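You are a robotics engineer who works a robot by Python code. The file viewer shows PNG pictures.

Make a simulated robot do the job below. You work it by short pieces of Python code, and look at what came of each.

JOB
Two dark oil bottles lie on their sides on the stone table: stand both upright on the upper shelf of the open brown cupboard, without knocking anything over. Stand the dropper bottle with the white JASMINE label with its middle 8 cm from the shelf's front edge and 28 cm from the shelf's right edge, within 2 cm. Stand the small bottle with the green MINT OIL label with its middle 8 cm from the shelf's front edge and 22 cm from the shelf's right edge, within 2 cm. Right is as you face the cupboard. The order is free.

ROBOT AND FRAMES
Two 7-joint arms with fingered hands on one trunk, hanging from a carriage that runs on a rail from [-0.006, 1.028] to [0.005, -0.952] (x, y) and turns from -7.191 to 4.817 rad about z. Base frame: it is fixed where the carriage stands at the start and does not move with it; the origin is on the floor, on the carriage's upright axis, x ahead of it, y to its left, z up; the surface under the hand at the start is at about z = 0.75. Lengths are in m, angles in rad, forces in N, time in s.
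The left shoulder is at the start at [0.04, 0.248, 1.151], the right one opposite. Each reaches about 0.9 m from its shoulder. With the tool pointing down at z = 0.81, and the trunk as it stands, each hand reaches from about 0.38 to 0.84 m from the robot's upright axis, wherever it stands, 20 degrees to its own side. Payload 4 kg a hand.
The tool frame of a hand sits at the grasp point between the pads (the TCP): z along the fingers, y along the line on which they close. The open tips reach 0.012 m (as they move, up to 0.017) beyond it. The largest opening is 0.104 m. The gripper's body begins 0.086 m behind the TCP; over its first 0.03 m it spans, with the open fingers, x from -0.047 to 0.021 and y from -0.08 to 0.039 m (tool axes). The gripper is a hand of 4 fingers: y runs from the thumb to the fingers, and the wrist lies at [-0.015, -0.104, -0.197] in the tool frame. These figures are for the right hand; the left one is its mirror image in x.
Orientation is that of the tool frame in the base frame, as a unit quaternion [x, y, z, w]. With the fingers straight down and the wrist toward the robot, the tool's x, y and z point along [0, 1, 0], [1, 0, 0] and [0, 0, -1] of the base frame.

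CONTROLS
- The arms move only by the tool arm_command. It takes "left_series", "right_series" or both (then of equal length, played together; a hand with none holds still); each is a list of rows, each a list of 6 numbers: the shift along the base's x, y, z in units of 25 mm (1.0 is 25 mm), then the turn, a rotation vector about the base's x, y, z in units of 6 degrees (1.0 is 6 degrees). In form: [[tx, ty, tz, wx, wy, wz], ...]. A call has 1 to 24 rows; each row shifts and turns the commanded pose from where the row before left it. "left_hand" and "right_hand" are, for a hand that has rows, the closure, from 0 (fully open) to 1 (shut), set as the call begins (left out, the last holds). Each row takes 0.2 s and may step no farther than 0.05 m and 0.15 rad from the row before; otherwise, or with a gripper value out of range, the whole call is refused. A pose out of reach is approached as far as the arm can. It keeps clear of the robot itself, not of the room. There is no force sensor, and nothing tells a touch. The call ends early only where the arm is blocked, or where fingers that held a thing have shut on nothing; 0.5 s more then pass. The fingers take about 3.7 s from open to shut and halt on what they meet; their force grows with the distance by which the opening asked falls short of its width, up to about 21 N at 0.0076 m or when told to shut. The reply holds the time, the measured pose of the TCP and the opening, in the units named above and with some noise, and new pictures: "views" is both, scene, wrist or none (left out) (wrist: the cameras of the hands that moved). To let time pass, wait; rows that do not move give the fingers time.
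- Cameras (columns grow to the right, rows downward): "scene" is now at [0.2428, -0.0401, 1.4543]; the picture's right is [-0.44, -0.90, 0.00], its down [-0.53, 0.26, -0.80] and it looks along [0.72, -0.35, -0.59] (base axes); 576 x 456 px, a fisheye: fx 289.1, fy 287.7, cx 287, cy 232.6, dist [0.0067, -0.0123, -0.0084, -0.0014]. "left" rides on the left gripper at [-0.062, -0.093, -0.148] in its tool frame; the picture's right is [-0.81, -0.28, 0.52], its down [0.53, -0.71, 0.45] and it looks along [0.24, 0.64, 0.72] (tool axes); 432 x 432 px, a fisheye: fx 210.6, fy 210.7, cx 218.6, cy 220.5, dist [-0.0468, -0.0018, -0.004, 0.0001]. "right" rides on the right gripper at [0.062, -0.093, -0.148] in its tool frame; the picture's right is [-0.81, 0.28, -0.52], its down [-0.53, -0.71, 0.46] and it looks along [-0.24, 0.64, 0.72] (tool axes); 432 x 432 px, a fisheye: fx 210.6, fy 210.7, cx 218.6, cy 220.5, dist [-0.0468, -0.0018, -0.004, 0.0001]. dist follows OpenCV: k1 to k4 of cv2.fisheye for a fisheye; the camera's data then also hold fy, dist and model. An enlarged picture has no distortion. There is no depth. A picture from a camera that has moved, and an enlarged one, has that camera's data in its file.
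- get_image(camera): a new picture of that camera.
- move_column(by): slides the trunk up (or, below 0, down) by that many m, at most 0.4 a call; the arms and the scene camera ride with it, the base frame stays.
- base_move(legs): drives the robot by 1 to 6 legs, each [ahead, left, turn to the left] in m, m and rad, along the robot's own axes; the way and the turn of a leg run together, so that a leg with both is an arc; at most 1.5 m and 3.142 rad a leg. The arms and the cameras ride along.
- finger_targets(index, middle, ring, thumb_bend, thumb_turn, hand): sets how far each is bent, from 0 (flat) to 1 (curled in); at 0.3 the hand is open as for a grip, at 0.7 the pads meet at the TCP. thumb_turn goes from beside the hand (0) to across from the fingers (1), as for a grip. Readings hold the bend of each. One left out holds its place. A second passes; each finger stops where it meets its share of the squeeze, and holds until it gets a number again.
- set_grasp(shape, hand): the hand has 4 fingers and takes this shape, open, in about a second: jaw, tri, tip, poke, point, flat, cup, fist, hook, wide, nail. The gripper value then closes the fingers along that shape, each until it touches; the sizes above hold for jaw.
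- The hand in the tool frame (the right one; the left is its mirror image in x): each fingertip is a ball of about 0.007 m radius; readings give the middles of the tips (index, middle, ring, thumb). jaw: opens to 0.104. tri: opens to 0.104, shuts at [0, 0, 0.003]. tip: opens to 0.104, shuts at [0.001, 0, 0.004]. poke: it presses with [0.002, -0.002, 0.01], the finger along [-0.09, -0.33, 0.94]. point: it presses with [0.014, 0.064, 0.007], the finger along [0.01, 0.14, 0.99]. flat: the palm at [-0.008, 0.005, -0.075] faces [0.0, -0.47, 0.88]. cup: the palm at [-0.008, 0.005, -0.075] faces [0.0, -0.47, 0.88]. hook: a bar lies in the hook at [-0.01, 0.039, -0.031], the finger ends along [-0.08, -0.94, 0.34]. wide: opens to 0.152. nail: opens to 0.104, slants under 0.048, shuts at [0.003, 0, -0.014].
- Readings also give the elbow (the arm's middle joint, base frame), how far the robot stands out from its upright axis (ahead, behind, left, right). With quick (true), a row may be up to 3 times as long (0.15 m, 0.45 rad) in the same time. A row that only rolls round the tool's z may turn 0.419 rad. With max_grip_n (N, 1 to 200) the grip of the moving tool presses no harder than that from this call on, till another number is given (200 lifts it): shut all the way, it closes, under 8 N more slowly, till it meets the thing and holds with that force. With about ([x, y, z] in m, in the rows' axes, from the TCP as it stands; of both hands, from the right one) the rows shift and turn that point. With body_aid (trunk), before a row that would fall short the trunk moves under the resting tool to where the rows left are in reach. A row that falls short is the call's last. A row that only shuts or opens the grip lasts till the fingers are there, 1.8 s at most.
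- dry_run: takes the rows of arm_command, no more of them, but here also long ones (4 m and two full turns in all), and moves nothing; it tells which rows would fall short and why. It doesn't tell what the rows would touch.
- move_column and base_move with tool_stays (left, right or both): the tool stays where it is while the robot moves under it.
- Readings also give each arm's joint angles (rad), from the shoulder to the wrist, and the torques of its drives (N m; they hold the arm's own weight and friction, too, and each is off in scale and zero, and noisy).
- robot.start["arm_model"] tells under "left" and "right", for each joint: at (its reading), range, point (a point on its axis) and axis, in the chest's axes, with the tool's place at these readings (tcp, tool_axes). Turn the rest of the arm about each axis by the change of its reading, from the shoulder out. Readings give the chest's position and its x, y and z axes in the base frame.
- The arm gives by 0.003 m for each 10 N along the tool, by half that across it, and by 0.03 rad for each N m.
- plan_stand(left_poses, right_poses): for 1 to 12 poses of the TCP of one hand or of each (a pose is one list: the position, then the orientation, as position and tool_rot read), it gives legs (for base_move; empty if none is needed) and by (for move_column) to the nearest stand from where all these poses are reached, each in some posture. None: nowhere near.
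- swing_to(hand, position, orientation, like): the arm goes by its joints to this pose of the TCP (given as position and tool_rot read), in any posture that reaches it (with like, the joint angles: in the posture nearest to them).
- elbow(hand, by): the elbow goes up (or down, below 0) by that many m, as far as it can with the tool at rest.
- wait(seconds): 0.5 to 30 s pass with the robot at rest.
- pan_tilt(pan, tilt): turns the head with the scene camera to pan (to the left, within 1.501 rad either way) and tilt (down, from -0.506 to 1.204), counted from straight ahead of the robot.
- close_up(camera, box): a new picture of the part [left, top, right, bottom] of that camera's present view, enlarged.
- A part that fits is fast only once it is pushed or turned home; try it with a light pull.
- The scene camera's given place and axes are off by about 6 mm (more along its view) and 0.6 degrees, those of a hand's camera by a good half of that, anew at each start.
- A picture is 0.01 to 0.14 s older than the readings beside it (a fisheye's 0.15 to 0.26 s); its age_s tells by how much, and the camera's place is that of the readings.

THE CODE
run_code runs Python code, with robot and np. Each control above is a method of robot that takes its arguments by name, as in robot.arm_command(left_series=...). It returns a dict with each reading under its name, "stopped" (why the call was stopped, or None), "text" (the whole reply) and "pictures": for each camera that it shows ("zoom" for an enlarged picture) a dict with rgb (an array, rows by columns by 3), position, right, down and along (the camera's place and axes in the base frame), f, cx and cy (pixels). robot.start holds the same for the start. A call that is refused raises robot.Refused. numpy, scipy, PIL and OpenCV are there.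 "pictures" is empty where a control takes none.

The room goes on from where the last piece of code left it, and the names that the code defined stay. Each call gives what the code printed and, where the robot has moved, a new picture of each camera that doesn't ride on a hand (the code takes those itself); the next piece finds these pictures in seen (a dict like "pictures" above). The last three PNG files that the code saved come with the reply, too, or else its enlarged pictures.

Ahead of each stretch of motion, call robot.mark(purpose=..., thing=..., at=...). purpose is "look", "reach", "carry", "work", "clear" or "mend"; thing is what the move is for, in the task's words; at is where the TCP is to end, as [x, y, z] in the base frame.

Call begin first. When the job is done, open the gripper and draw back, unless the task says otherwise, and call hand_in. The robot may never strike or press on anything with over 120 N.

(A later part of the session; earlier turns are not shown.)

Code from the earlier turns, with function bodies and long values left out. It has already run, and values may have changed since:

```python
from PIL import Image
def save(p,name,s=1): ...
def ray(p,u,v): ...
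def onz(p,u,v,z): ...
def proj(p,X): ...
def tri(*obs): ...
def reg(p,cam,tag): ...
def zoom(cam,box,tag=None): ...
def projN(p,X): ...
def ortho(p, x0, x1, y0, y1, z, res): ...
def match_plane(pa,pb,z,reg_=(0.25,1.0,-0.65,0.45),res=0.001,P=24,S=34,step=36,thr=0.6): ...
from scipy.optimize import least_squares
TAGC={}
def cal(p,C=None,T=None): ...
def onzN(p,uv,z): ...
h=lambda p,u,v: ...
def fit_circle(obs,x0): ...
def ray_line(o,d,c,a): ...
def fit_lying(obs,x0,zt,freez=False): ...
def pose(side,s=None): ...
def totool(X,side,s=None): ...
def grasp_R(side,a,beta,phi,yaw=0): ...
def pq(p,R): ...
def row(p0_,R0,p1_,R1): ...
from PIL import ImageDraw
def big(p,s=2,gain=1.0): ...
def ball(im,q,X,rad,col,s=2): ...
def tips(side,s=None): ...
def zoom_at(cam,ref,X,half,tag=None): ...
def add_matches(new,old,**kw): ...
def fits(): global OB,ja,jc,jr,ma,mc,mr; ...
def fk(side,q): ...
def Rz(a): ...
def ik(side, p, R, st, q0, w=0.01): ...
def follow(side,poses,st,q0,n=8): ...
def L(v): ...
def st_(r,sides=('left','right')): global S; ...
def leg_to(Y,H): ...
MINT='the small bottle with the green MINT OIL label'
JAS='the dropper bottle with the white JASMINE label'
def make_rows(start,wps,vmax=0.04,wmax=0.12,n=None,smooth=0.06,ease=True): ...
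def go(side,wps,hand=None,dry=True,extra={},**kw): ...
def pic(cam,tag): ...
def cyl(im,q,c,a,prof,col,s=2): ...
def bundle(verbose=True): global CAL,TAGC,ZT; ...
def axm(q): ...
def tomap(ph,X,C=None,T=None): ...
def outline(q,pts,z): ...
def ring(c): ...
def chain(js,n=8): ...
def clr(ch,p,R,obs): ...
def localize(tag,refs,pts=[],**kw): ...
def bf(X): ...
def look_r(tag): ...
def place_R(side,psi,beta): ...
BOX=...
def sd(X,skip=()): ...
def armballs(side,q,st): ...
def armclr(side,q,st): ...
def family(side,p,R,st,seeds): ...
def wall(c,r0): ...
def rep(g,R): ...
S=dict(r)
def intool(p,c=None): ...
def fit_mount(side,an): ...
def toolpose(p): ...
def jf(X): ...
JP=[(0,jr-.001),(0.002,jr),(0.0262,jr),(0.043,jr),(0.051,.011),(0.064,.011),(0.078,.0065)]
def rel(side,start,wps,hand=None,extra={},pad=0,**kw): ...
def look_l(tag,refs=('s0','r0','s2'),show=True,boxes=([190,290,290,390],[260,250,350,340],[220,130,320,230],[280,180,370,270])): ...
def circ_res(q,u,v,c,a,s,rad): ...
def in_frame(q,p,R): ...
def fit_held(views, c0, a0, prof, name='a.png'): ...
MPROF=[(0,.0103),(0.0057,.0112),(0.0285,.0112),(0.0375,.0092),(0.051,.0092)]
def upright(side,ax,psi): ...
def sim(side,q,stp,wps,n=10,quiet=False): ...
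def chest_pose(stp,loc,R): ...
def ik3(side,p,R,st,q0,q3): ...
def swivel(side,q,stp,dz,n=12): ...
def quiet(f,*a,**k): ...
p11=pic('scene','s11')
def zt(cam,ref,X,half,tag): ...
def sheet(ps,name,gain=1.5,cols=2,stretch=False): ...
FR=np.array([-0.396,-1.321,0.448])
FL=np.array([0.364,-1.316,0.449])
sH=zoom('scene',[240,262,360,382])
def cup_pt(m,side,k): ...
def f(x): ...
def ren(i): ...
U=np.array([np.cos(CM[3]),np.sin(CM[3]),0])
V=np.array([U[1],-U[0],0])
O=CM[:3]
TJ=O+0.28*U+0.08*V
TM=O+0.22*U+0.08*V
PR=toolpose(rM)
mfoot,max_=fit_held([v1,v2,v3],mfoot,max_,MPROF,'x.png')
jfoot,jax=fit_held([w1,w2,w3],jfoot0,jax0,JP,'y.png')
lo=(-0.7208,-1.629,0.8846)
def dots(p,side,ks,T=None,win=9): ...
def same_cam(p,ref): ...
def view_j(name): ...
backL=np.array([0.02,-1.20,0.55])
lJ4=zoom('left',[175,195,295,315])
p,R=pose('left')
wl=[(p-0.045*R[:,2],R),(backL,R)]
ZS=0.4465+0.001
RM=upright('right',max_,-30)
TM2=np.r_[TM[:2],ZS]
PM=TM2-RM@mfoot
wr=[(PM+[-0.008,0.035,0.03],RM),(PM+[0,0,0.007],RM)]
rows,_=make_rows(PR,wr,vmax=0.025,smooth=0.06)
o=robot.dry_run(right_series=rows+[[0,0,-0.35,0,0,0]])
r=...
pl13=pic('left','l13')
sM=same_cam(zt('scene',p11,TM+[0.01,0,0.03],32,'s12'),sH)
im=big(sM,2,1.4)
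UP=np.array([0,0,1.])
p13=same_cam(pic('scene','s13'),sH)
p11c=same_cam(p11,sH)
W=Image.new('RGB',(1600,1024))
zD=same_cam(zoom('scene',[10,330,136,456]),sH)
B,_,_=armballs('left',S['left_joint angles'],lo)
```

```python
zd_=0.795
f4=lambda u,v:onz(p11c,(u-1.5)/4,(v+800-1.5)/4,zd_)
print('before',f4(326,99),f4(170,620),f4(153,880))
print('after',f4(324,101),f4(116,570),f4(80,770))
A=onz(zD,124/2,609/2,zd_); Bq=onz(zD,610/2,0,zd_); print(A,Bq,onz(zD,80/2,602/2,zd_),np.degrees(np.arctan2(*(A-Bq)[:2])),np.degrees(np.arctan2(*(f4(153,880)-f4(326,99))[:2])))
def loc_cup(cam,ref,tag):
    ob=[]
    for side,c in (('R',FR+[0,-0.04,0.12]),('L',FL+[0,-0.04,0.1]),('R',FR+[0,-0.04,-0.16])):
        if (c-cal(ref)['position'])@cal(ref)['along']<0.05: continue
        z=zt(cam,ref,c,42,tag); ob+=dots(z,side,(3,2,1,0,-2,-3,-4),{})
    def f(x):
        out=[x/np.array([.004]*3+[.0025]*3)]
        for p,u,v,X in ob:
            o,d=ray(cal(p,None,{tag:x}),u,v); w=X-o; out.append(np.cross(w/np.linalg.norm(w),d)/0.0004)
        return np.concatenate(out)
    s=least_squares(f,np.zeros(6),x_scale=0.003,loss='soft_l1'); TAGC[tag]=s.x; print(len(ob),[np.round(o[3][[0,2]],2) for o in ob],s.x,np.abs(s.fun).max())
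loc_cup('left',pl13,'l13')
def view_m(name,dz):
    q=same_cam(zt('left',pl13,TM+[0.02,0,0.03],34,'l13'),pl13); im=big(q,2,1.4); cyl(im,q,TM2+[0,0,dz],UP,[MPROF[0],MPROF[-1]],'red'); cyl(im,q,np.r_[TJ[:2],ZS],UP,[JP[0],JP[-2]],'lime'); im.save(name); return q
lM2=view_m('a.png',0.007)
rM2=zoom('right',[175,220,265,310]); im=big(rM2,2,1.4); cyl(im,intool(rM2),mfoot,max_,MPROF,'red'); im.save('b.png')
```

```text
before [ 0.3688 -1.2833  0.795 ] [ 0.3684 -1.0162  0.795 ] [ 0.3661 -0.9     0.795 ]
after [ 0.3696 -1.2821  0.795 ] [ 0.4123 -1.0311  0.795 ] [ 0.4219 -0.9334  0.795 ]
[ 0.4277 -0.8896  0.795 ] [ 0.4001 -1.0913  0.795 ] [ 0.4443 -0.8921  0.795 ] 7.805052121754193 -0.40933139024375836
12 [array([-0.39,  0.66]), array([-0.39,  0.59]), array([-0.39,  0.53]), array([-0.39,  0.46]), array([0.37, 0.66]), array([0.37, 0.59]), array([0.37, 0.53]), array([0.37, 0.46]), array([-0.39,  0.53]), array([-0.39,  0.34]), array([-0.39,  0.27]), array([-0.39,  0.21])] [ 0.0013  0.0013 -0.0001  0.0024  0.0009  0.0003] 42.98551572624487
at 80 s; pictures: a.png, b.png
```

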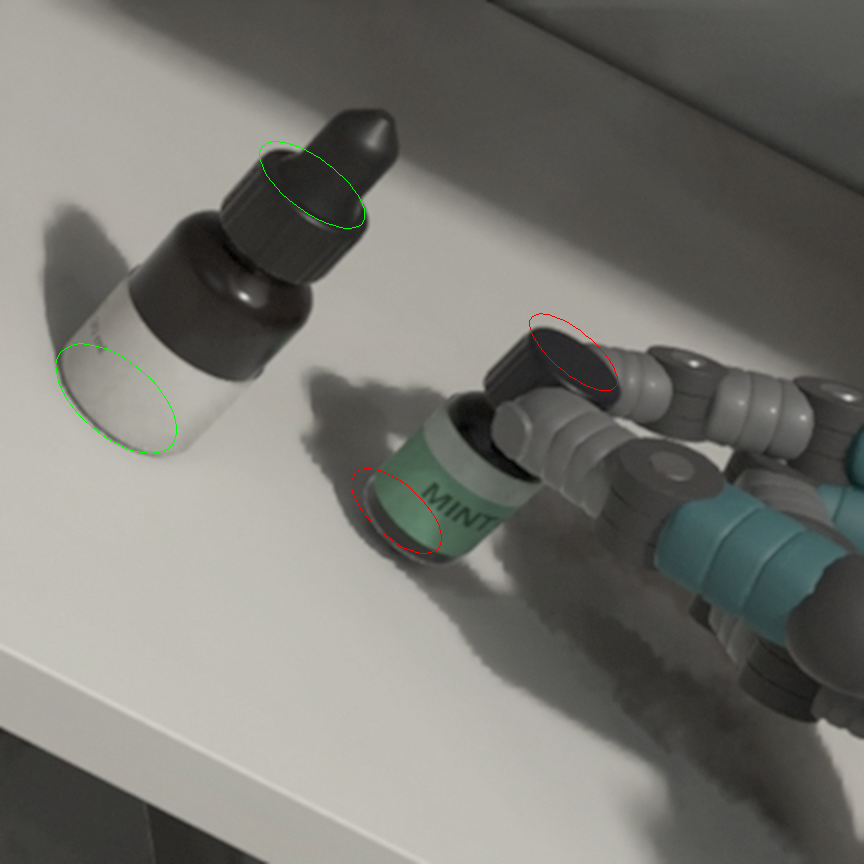

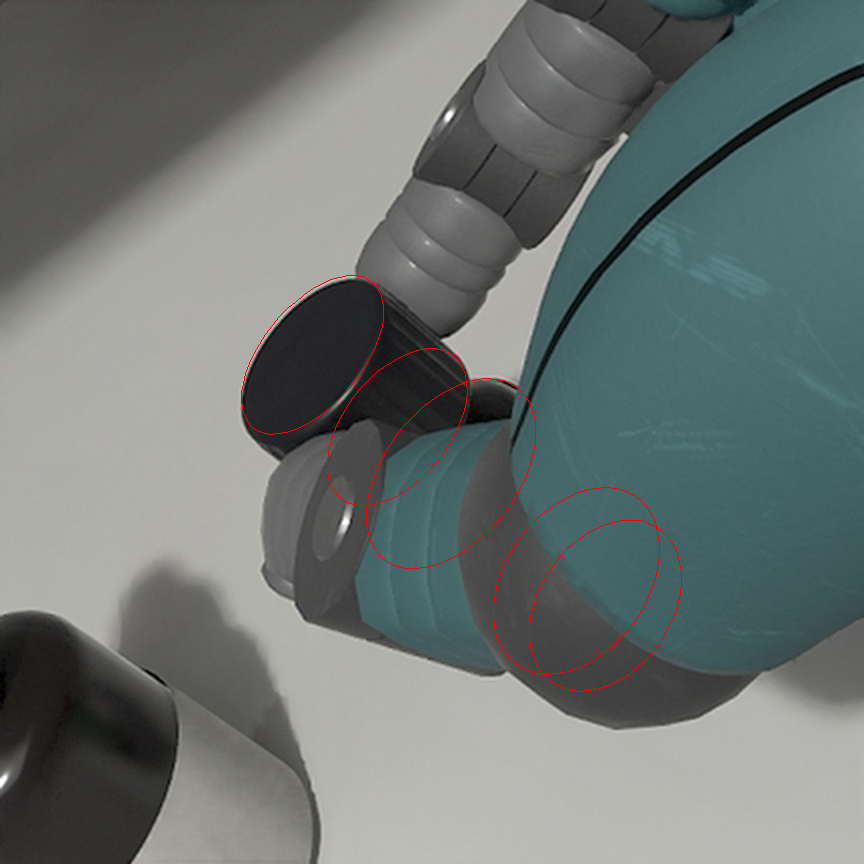

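```python
r=robot.arm_command(right_series=[[0.0005/0.025,-0.0005/0.025,-0.0034/0.025,0,0,0],[0,0,-0.002/0.025,0,0,0],[0,0,-0.001/0.025,0,0,0]]); st_(r,['right'])
lM3=view_m('a.png',0.0)
rM3=zoom('right',[175,220,265,310]); im=big(rM3,2,1.4); cyl(im,intool(rM3),mfoot,max_,MPROF,'red'); im.save('b.png')
```

```text
t 81.0 stopped None base [0.0058, -0.7187, -1.629] chest [0.004, -0.7216, 0.8848]
right [-0.1805, -1.3996, 0.4934] [0.783, -0.212, 0.567, 0.143] gap 0.0138 bend [0.65, 0.99, 1.0, 0.65, 1.0] 
  tips [[0.001, 0.0133, 0.0041], [-0.0077, -0.003, -0.0562], [-0.0247, -0.0047, -0.0639], [0.001, -0.0146, 0.0027]] 
  q [0.312, 0.284, -0.312, 1.274, -1.923, 0.311, -2.656] elbow [-0.3359, -0.8666, 0.5927] tau [15.81, 1.68, 2.43, 7.22, 0.21, -0.5, -0.09]
at 81 s; pictures: scene, a.png, b.png
```

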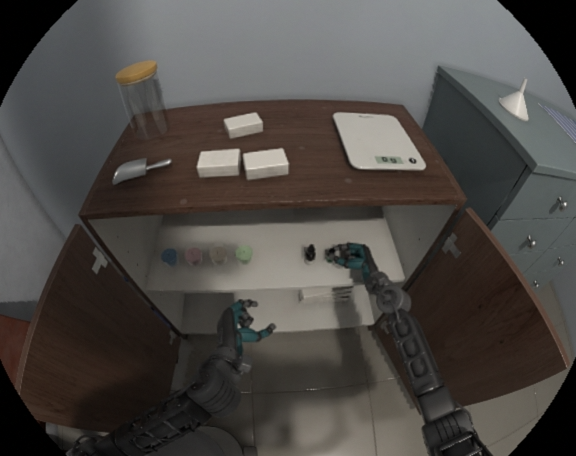

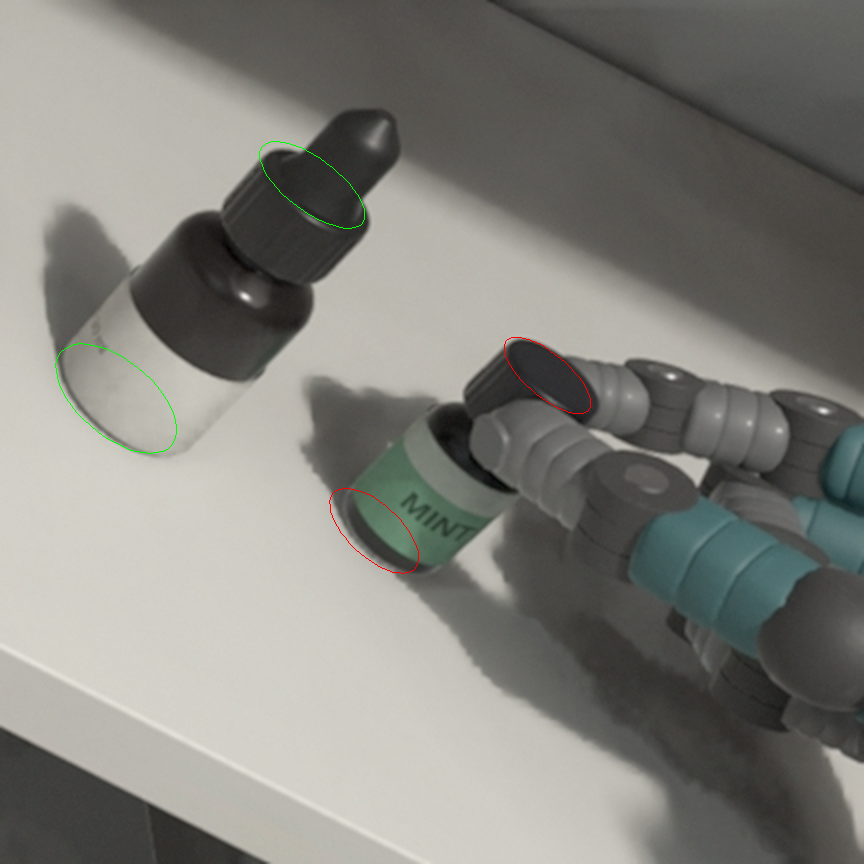

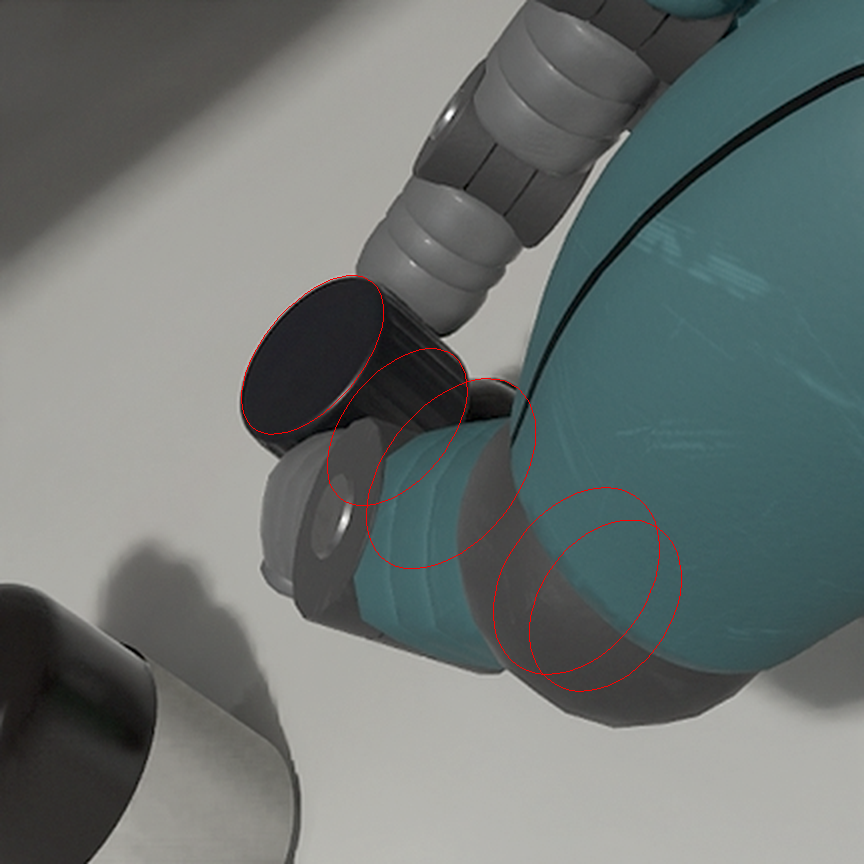

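```python
backR=np.array([-0.19,-1.22,0.555])
robot.mark(purpose='clear',thing=MINT,at=L(backR))
r=robot.arm_command(right_series=[[0]*6],right_hand=0.58); st_(r,['right'])
lM4=view_m('a.png',0.0)
rM4=zoom('right',[175,220,265,310]); im=big(rM4,2,1.4); cyl(im,intool(rM4),mfoot,max_,MPROF,'red'); im.save('b.png')
p,R=pose('right'); wr=[(p-0.04*R[:,2]+[0,0,0.006],R),(backR,R)]
qr=sim('right',S['right_joint angles'],lo,wr)
```

```text
t 82.3 stopped None base [0.0058, -0.7187, -1.629] chest [0.0041, -0.7216, 0.8848]
right [-0.18, -1.3995, 0.493] [0.783, -0.212, 0.567, 0.143] gap 0.043 bend [0.53, 0.93, 0.95, 0.54, 1.0] 
  tips [[0.0005, 0.0286, 0.004], [-0.0091, -0.0039, -0.0485], [-0.0255, -0.0061, -0.0552], [0.0011, -0.0303, 0.0024]] 
  q [0.312, 0.284, -0.312, 1.272, -1.923, 0.311, -2.656] elbow [-0.3359, -0.8666, 0.5927] tau [16.1, 2.11, 2.62, 7.56, 0.28, -0.59, -0.09]
   r [ 0.25  0.36 -0.26  1.38 -1.94  0.36 -2.59] err 0.0 clr (0.022, 'shelf') q6 0.32 marg 0.35 elb [-0.36 -0.85  0.6 ] J6 [-0.33 -1.2   0.56]
   r [-0.28  0.32 -0.05  2.04 -2.3   0.49 -2.32] err 0.0 clr (0.041, 'rd') q6 0.38 marg 0.47 elb [-0.34 -0.69  0.58] J6 [-0.31 -1.04  0.6 ]
at 82 s; pictures: scene, a.png, b.png
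```

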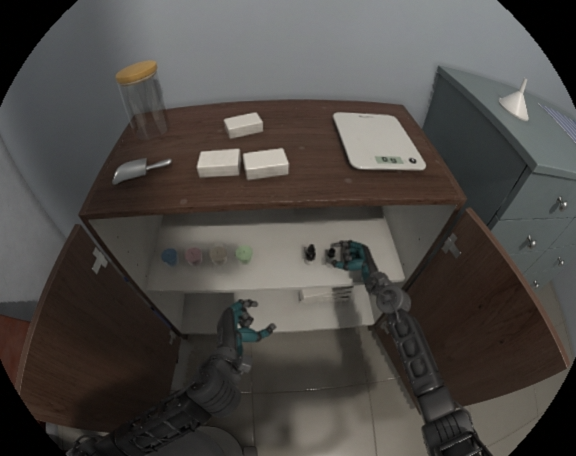

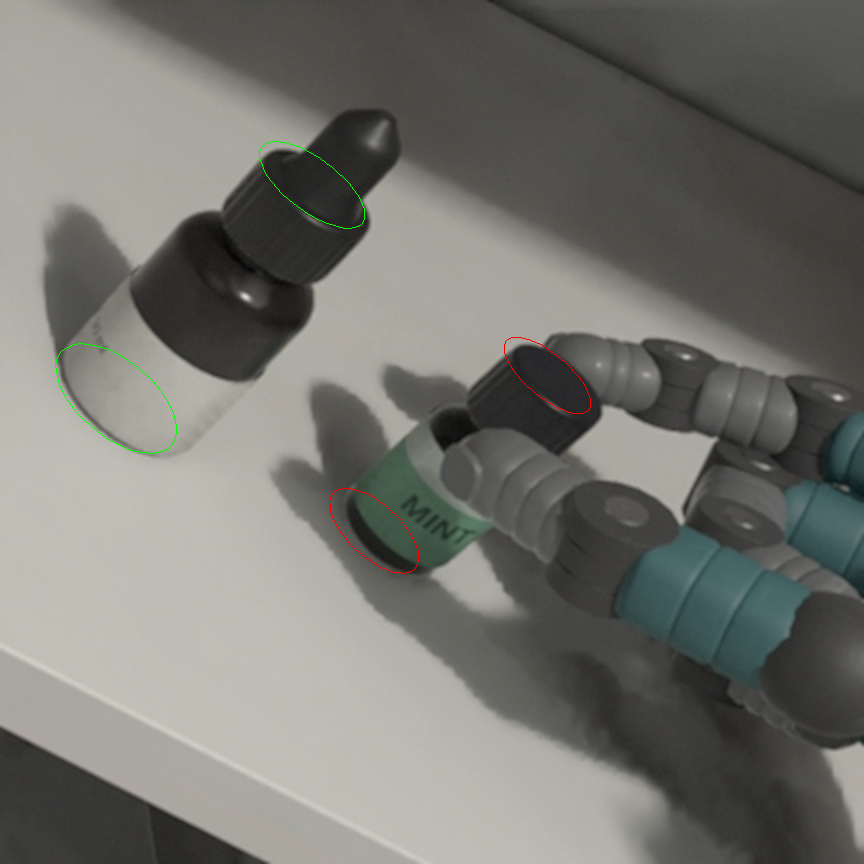

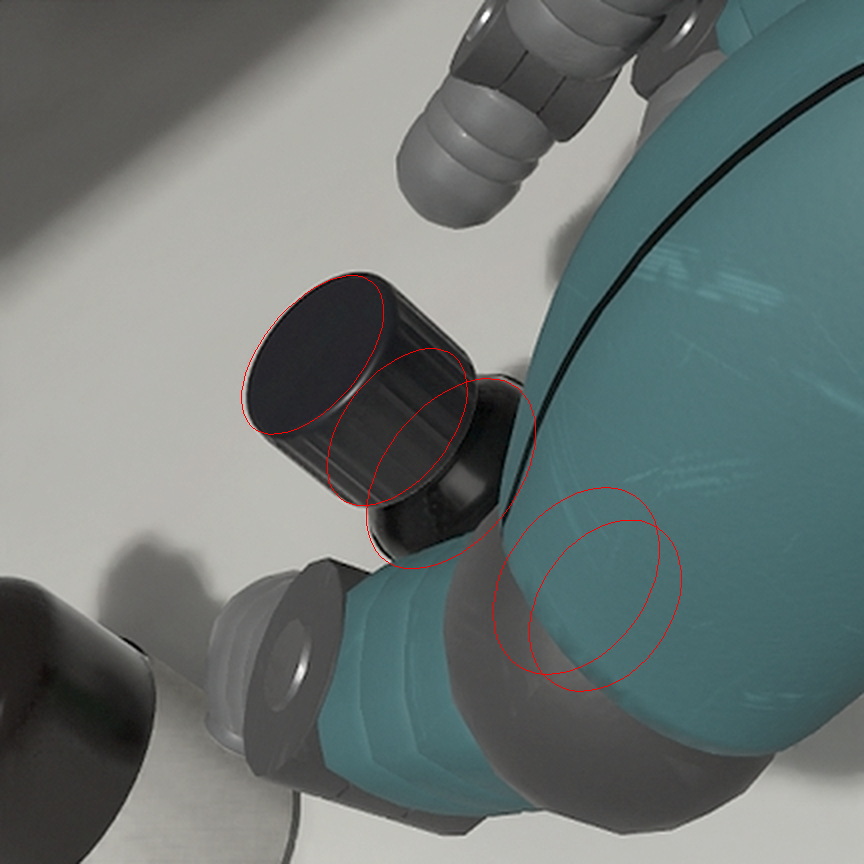

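```python
backR=np.array([-0.175,-1.22,0.56])
p,R=pose('right'); wr=[(p-0.028*R[:,2]+[0,0,0.022],R),(backR,R)]
qr,t=quiet(sim,'right',S['right_joint angles'],lo,wr); print(t)
assert 'clr (-' not in t
r=go('right',wr,vmax=0.028,smooth=0.04)
pr14=pic('right','r14'); loc_cup('right',pr14,'r14')
sF=same_cam(zt('scene',p11,TM+[0.03,0,0.03],32,'s12'),sH); rF=same_cam(zt('right',pr14,TM+[0.03,0,0.03],40,'r14'),pr14); lF=same_cam(zt('left',pl13,TM+[0.02,0,0.03],34,'l13'),pl13)
for q,n in ((sF,'a.png'),(rF,'b.png'),(lF,'c.png')):
    im=big(q,2,1.4); cyl(im,q,TM2,UP,[MPROF[0],MPROF[-1]],'red'); cyl(im,q,np.r_[TJ[:2],ZS],UP,[JP[0],JP[-2]],'lime'); im.save(n)
```

```text
r [ 0.27  0.33 -0.25  1.4  -2.04  0.39 -2.51] err 0.0 clr (0.024, 'shelf') q6 0.32 marg 0.36 elb [-0.35 -0.85  0.59] J6 [-0.32 -1.2   0.57]
   r [-0.27  0.27 -0.07  2.06 -2.37  0.51 -2.28] err 0.0 clr (0.05, 'rd') q6 0.41 marg 0.45 elb [-0.33 -0.69  0.58] J6 [-0.29 -1.04  0.61]

t 84.7 stopped None base [0.0058, -0.7187, -1.629] chest [0.0042, -0.7215, 0.8848]
right [-0.1742, -1.2186, 0.5611] [0.783, -0.212, 0.567, 0.143] gap 0.0434 bend [0.53, 0.93, 0.95, 0.54, 1.0] 
  tips [[0.0005, 0.0286, 0.004], [-0.0091, -0.0039, -0.0485], [-0.0255, -0.0061, -0.0552], [0.0004, -0.0302, 0.0033]] 
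  q [-0.283, 0.283, -0.07, 2.068, -2.382, 0.508, -2.271] elbow [-0.3318, -0.6842, 0.5756] tau [7.13, 2.59, 1.57, 7.58, 0.36, -0.91, -0.09]
rows 10 err [0.0008 0.0014 0.0011] [0. 0. 0.]
11 [array([-0.39,  0.66]), array([-0.39,  0.59]), array([-0.39,  0.53]), array([0.37, 0.66]), array([0.37, 0.59]), array([0.37, 0.53]), array([0.37, 0.46]), array([0.37, 0.34]), array([0.37, 0.27]), array([0.37, 0.21]), array([-0.39,  0.46])] [ 0.0001  0.0063  0.0022 -0.0003 -0.0011  0.005 ] 39.28097192246418
at 85 s; pictures: scene, a.png, b.png, c.png
```

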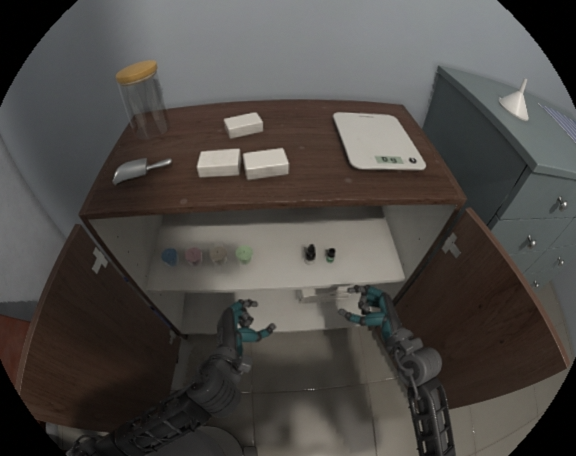

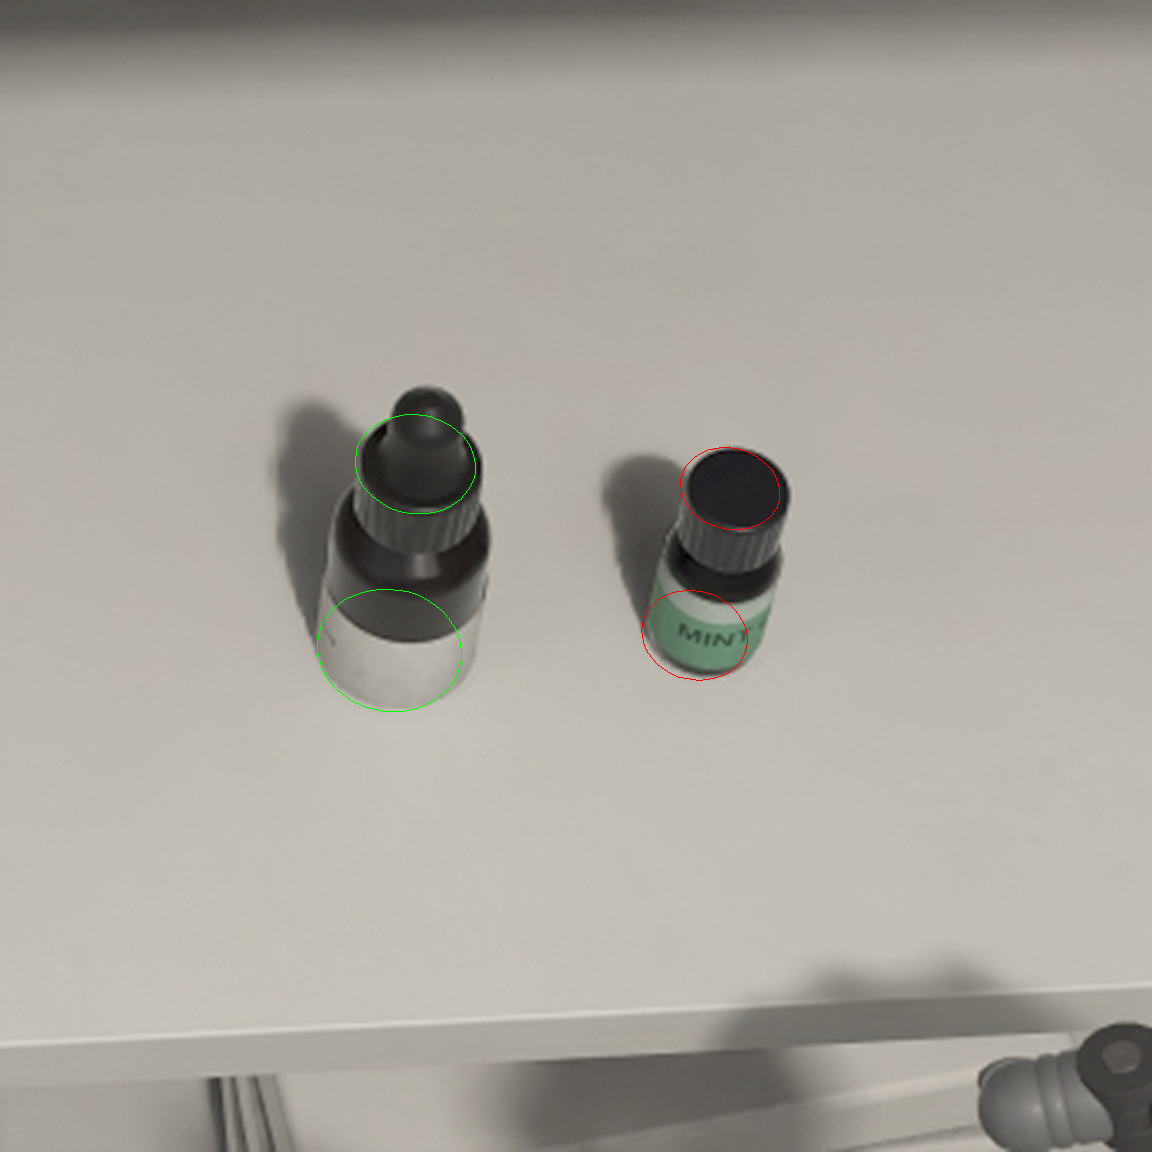

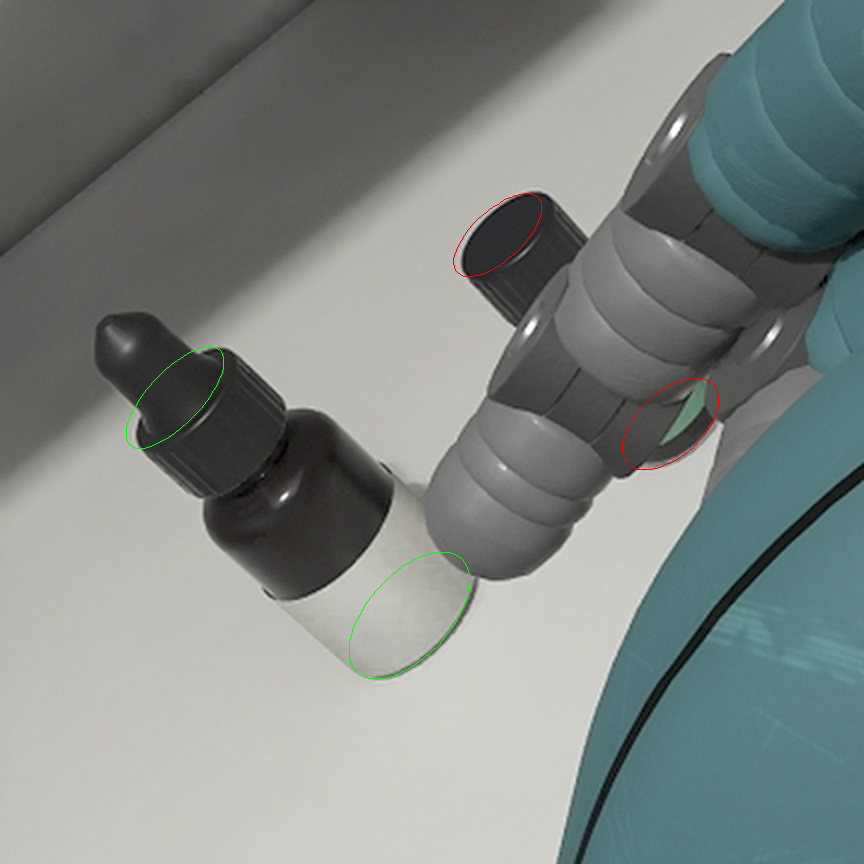

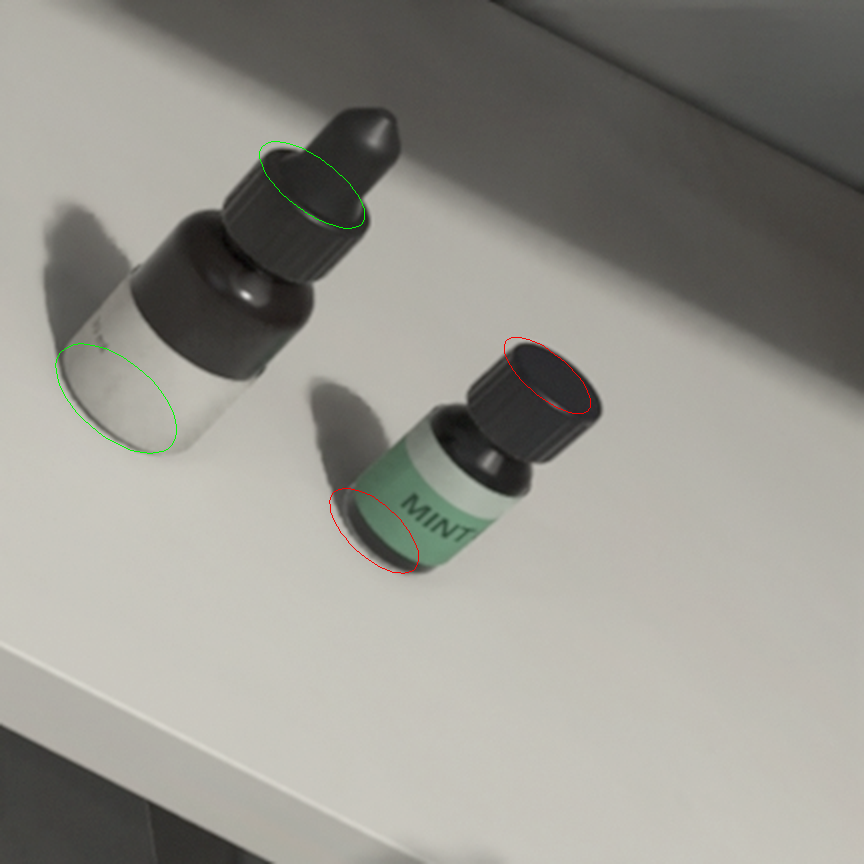

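```python
hh=lambda p,u,v:(p,(u-.5)/2,(v-.5)/2)
for n,ob in (('mint',[hh(sF,737,489),hh(rF,503,235),hh(lF,556,381)]),('jasmine',[hh(sF,430,402),hh(rF,106,320),hh(lF,389,114)])):
    X,e=tri(*ob); print(n,'from right',round((X-O)@U,4),'from front',round((X-O)@V,4),'top height',round(X[2]-O[2],4),e)
BOX['lw']=([0.366,-1.70,0],[0.386,-1.30,0.8])
_sd=sd
DOOR=[np.array([0.378,-1.29]),np.array([0.436,-0.891])]
def sd(X,skip=()):
    d=_sd(X,skip); A,B=DOOR; t=np.clip((X[:,:2]-A)@(B-A)/((B-A)@(B-A)),0,1)
    d['ld']=np.hypot(np.maximum(0,np.linalg.norm(X[:,:2]-A-t[:,None]*(B-A),axis=1)-0.009),np.maximum(0,X[:,2]-0.797)); return d
for up_ in (0.33,0.39):
    hi2=(lo[0],lo[1],lo[2]+up_)
    print([[armclr(s,S[s+'_joint angles'],(lo[0],lo[1],z)) for z in np.linspace(lo[2],hi2[2],5)] for s in ('left','right')])
    for yy in (-1.08,-1.13):
        RD=grasp_R('left',[-1,0,0],0,0)
        sim('left',S['left_joint angles'],hi2,[(np.array([0.40,yy,0.87]),RD),(np.array([0.448,yy,0.84]),RD),(np.array([0.448,yy,0.782]),RD),(np.array([0.395,yy,0.782]),RD),(np.array([0.41,yy,0.90]),RD)])
```

```text
mint from right 0.2188 from front 0.0792 top height 0.0522 [0.0004, 0.0005, 0.0003]
jasmine from right 0.2784 from front 0.0802 top height 0.0842 [0.0004, 0.0004, 0.0005]
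[[(0.008, 'ld'), (0.008, 'ld'), (0.008, 'ld'), (0.019, 'ld'), (0.079, 'ld')], [(0.12, 'rd'), (0.12, 'rd'), (0.089, 'top'), (0.081, 'top'), (0.117, 'top')]]
   l [-0.02  2.09 -0.83  2.42  0.03 -0.48  1.93] err 0.004 clr (0.094, 'ld') q6 0.48 marg 0.05 elb [ 0.54 -0.82  1.36] J6 [ 0.42 -0.98  1.07]
   l [ 0.05  2.02 -0.98  2.27 -0.11 -0.37  1.96] err 0.0 clr (0.082, 'ld') q6 0.37 marg 0.11 elb [ 0.55 -0.8   1.33] J6 [ 0.46 -0.98  1.04]
   l [ 0.01  1.83 -1.    2.15 -0.17 -0.42  1.92] err 0.0 clr (0.032, 'ld') q6 0.37 marg 0.25 elb [ 0.57 -0.81  1.27] J6 [ 0.46 -0.98  0.98]
   l [-0.04  1.75 -0.91  2.25 -0.04 -0.57  1.77] err 0.0 clr (0.016, 'ld') q6 0.43 marg 0.26 elb [ 0.57 -0.81  1.25] J6 [ 0.41 -0.98  0.98]
   l [ 0.1   2.18 -0.89  2.44  0.14 -0.39  1.85] err 0.0 clr (0.028, 'ld') q6 0.39 marg 0.07 elb [ 0.53 -0.79  1.38] J6 [ 0.43 -0.98  1.1 ]
   l [-0.04  1.96 -0.67  2.3   0.39 -0.49  1.57] err 0.0 clr (0.093, 'ld') q6 0.49 marg 0.12 elb [ 0.56 -0.82  1.32] J6 [ 0.42 -1.03  1.07]
   l [-0.01  1.92 -0.79  2.16  0.28 -0.36  1.59] err 0.0 clr (0.085, 'ld') q6 0.36 marg 0.23 elb [ 0.56 -0.82  1.3 ] J6 [ 0.46 -1.03  1.04]
   l [-0.05  1.73 -0.8   2.05  0.19 -0.4   1.55] err 0.0 clr (0.037, 'ld') q6 0.37 marg 0.36 elb [ 0.57 -0.82  1.24] J6 [ 0.46 -1.03  0.98]
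   l [-0.05  1.63 -0.74  2.14  0.24 -0.57  1.45] err 0.0 clr (0.016, 'ld') q6 0.42 marg 0.37 elb [ 0.57 -0.82  1.21] J6 [ 0.41 -1.03  0.98]
   l [ 0.05  2.06 -0.71  2.32  0.5  -0.43  1.51] err 0.0 clr (0.028, 'ld') q6 0.43 marg 0.19 elb [ 0.54 -0.81  1.35] J6 [ 0.43 -1.03  1.1 ]
[[(0.008, 'ld'), (0.008, 'ld'), (0.008, 'ld'), (0.048, 'ld'), (0.132, 'ld')], [(0.12, 'rd'), (0.12, 'rd'), (0.081, 'top'), (0.095, 'top'), (0.161, 'top')]]
   l [-0.14  1.89 -0.8   2.3  -0.06 -0.54  1.89] err 0.0 clr (0.104, 'ld') q6 0.54 marg 0.12 elb [ 0.56 -0.83  1.35] J6 [ 0.42 -0.98  1.07]
   l [-0.1   1.84 -0.91  2.15 -0.23 -0.42  2.  ] err 0.0 clr (0.082, 'ld') q6 0.42 marg 0.23 elb [ 0.57 -0.82  1.34] J6 [ 0.46 -0.98  1.04]
   l [-0.14  1.65 -0.89  2.01 -0.26 -0.43  1.91] err 0.0 clr (0.032, 'ld') q6 0.43 marg 0.38 elb [ 0.57 -0.81  1.27] J6 [ 0.46 -0.98  0.98]
   l [-0.14  1.56 -0.86  2.1  -0.13 -0.57  1.72] err 0.0 clr (0.016, 'ld') q6 0.44 marg 0.42 elb [ 0.57 -0.81  1.25] J6 [ 0.41 -0.98  0.98]
   l [ 0.01  1.98 -0.9   2.34 -0.   -0.48  1.87] err 0.0 clr (0.028, 'ld') q6 0.48 marg 0.17 elb [ 0.56 -0.81  1.38] J6 [ 0.43 -0.98  1.1 ]
   l [-0.07  1.74 -0.71  2.19  0.28 -0.54  1.5 ] err 0.0 clr (0.104, 'ld') q6 0.54 marg 0.19 elb [ 0.57 -0.82  1.31] J6 [ 0.42 -1.03  1.07]
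   l [-0.07  1.72 -0.78  2.04  0.18 -0.4   1.56] err 0.0 clr (0.085, 'ld') q6 0.4 marg 0.34 elb [ 0.57 -0.82  1.3 ] J6 [ 0.46 -1.03  1.04]
   l [-0.09  1.53 -0.79  1.91  0.12 -0.4   1.48] err 0.0 clr (0.037, 'ld') q6 0.4 marg 0.48 elb [ 0.57 -0.81  1.24] J6 [ 0.46 -1.03  0.98]
   l [-0.06  1.45 -0.78  1.99  0.14 -0.56  1.41] err 0.0 clr (0.016, 'ld') q6 0.42 marg 0.52 elb [ 0.57 -0.81  1.21] J6 [ 0.41 -1.03  0.98]
   l [-0.    1.85 -0.75  2.23  0.34 -0.49  1.51] err 0.0 clr (0.028, 'ld') q6 0.49 marg 0.28 elb [ 0.57 -0.82  1.34] J6 [ 0.43 -1.03  1.1 ]
at 85 s; pictures: none, as the robot has not moved
```

```python
DR='the left door of the open brown cupboard'; yy=-1.12
robot.mark(purpose='mend',thing=DR,at=[0.395,yy,0.782])
r=robot.move_column(by=0.33); st_(r)
hi2=(lo[0],lo[1],S['chest position'][2])
wl=[(np.array([0.39,yy,0.875]),RD),(np.array([0.446,yy,0.83]),RD)]
q_,t=quiet(sim,'left',S['left_joint angles'],hi2,wl); print(t)
assert 'clr (-' not in t and r['stopped'] is None
r=go('left',wl,hand=0.75,vmax=0.035,smooth=0.05)
pl15=pic('left','l15'); p15=pic('scene','s15'); im=big(pl15,2,1.4)
dr=ImageDraw.Draw(im)
for xs,col in (((0.3688,0.3661),'lime'),((0.3864,0.3837),'lime'),((0.373,0.4277),'red'),((0.390,0.4443),'red')):
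    uv=projN(cal(pl15),np.linspace([xs[0],-1.283,0.795],[xs[1],-0.89,0.795],30))*2; dr.line([tuple(k) for k in uv],fill=col)
im.save('a.png')
zD2=zt('scene',p15,[0.42,yy,0.82],55,'s15'); big(zD2,2,1.5).save('b.png')
```

```text
t 89.3 stopped None base [0.0058, -0.7187, -1.629] chest [0.004, -0.722, 1.2142]
left [0.0203, -1.2009, 0.8798] [0.845, 0.258, -0.446, 0.143] gap 0.052 bend [0.5, 0.93, 0.95, 0.5, 1.0] 
  tips [[-0.0002, 0.0331, 0.0039], [0.0084, -0.0039, -0.0469], [0.0249, -0.0071, -0.0555], [-0.0003, -0.0344, 0.0032]] 
  q [0.042, 0.52, -0.785, 2.18, -0.426, -1.021, 2.094] elbow [0.3911, -0.8167, 0.9233] tau [8.07, 2.16, 4.15, 8.2, -0.87, 0.42, -0.09]
right [-0.175, -1.2194, 0.8889] [0.783, -0.212, 0.567, 0.143] gap 0.0434 bend [0.53, 0.93, 0.95, 0.54, 1.0] 
  tips [[0.0005, 0.0286, 0.004], [-0.0091, -0.0039, -0.0485], [-0.0255, -0.0061, -0.0552], [0.0004, -0.0302, 0.0033]] 
  q [-0.281, 0.286, -0.072, 2.066, -2.379, 0.506, -2.272] elbow [-0.3312, -0.685, 0.9062] tau [7.52, 1.81, 1.9, 8.22, 0.25, -0.79, -0.06]
   l [-0.02  1.98 -0.69  2.35  0.36 -0.51  1.61] err 0.0 clr (0.092, 'ld') q6 0.51 marg 0.1 elb [ 0.55 -0.82  1.33] J6 [ 0.41 -1.02  1.07]
   l [ 0.01  1.9  -0.84  2.17  0.2  -0.38  1.64] err 0.0 clr (0.074, 'ld') q6 0.38 marg 0.18 elb [ 0.56 -0.81  1.3 ] J6 [ 0.46 -1.02  1.03]

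t 92.8 stopped None base [0.0058, -0.7187, -1.629] chest [0.004, -0.722, 1.2143]
left [0.4441, -1.1186, 0.8326] [1.0, -0.003, -0.001, 0.0] gap 0.0227 bend [0.59, 0.93, 0.95, 0.61, 1.0] 
  tips [[0.0003, 0.0206, 0.0038], [0.0089, -0.0037, -0.0478], [0.0246, -0.0069, -0.0548], [0.0005, -0.0206, 0.0033]] 
  q [-0.01, 1.915, -0.831, 2.176, 0.169, -0.368, 1.682] elbow [0.562, -0.8171, 1.3052] tau [6.77, 13.93, 5.99, 0.66, -0.54, -0.19, 0.0]
rows 15 err [-0.0019  0.0014  0.0026] [ 0.      0.1146 -0.3438]
at 93 s; pictures: scene, a.png, b.png
```

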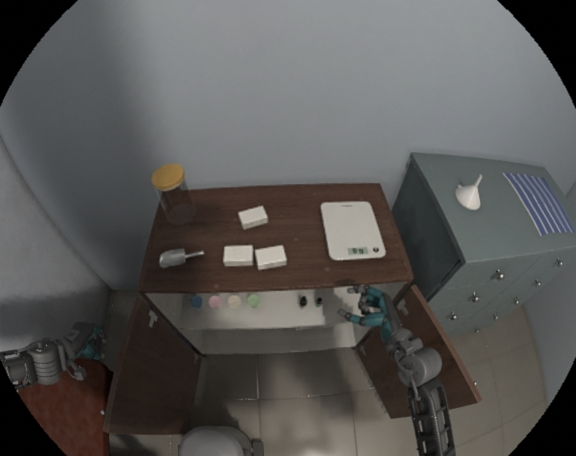

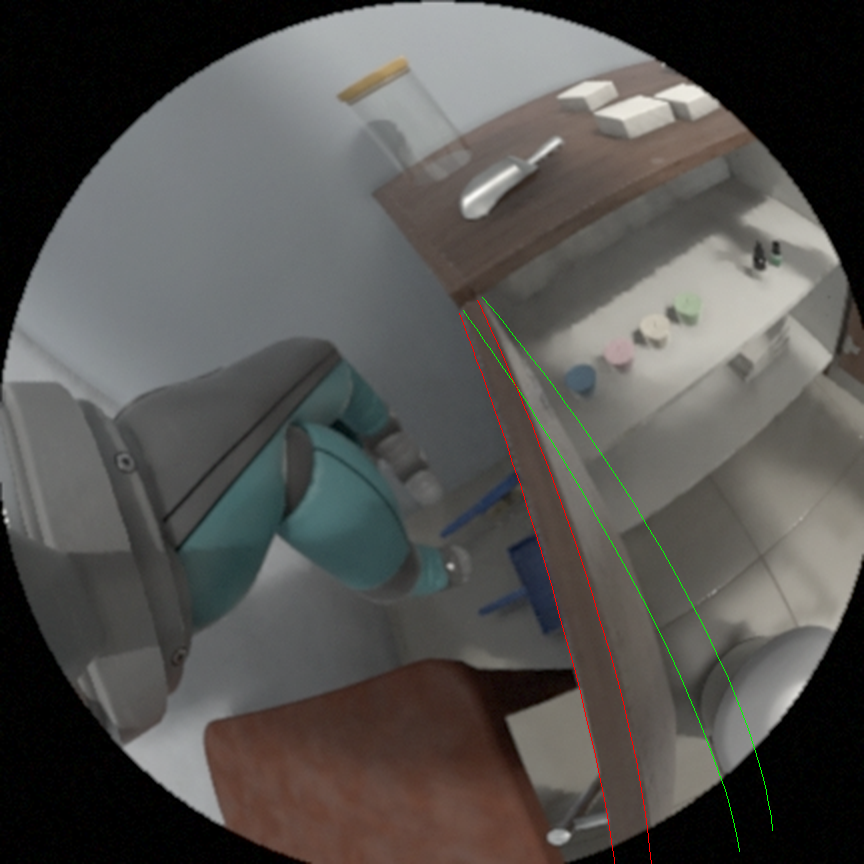

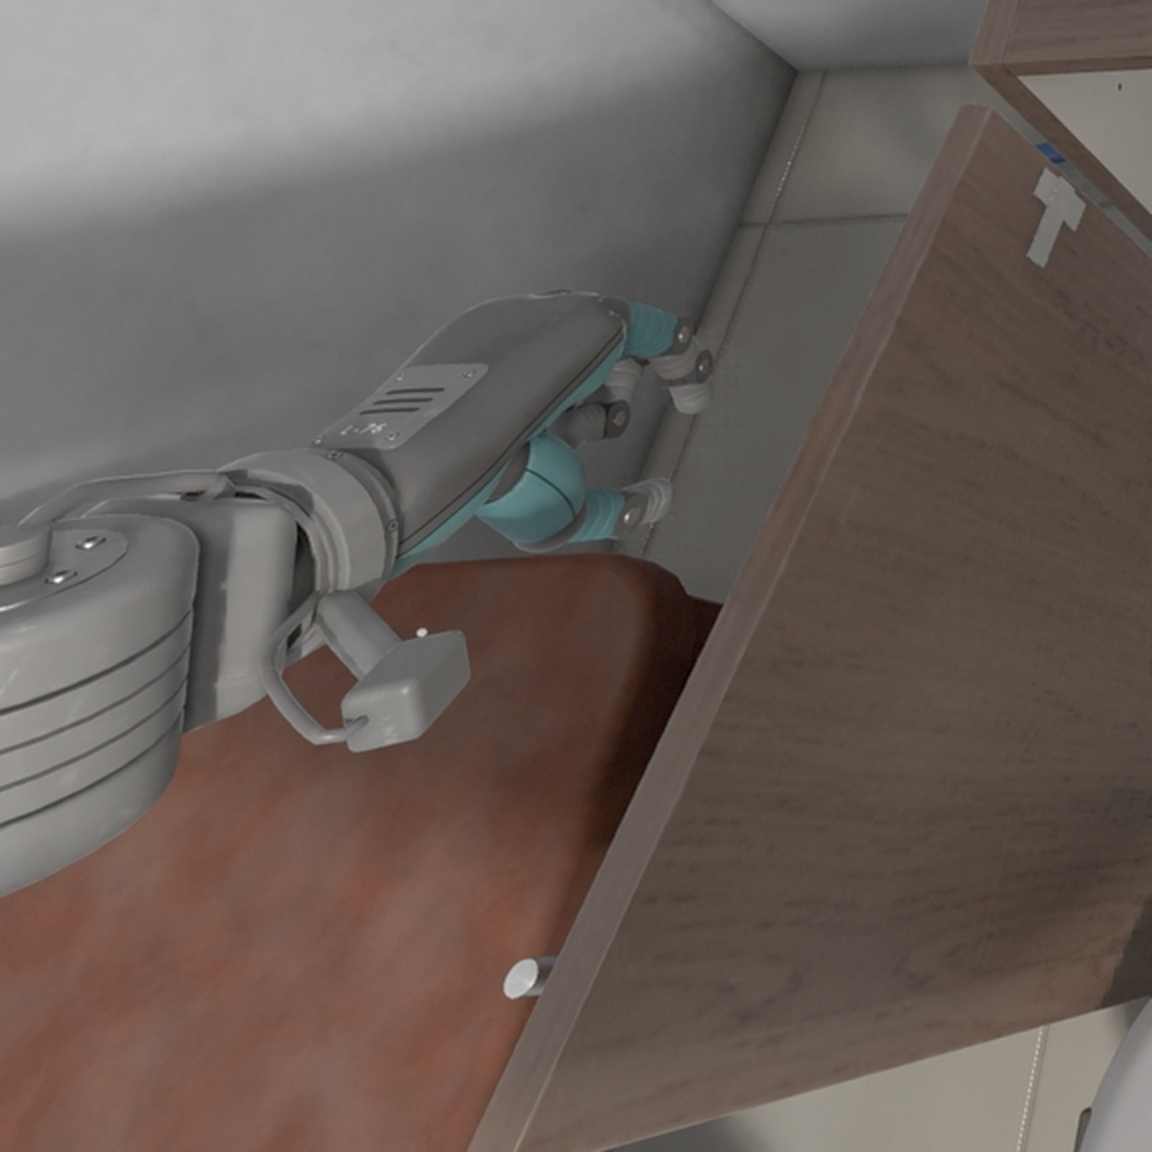

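```python
mm=lambda x,y,z:[x/25,y/25,z/25,0,0,0]
rows=[mm(0,0,-14),mm(-3,0,-20),mm(-6,0,-12),mm(-7,0,-2)]+[mm(-4.5,0,0)]*6+[mm(-3.5,0,0),mm(-2,0,0),mm(-1.5,0,0)]
r=robot.arm_command(left_series=rows); st_(r,['left'])
def door_view(name):
    q=pic('left','l16'); im=big(q,2,1.4); dr=ImageDraw.Draw(im)
    for xs in ((0.3688,0.3661),(0.3864,0.3837)):
        uv=projN(cal(q),np.linspace([xs[0],-1.283,0.795],[xs[1],-0.89,0.795],30))*2; dr.line([tuple(k) for k in uv],fill='lime')
    im.save(name); return q
pl16=door_view('a.png')
```

```text
t 95.7 stopped None base [0.0058, -0.7187, -1.629] chest [0.004, -0.722, 1.2143]
left [0.3955, -1.1194, 0.7839] [1.0, -0.003, -0.001, 0.0] gap 0.0228 bend [0.59, 0.93, 0.95, 0.61, 1.0] 
  tips [[0.0003, 0.0206, 0.0038], [0.0089, -0.0037, -0.0478], [0.0246, -0.0069, -0.0548], [0.0005, -0.0206, 0.0033]] 
  q [-0.049, 1.676, -0.784, 2.168, 0.175, -0.553, 1.534] elbow [0.5745, -0.817, 1.2267] tau [6.53, 13.21, 6.23, 2.43, -0.61, -0.05, 0.01]
at 96 s; pictures: scene, a.png
```

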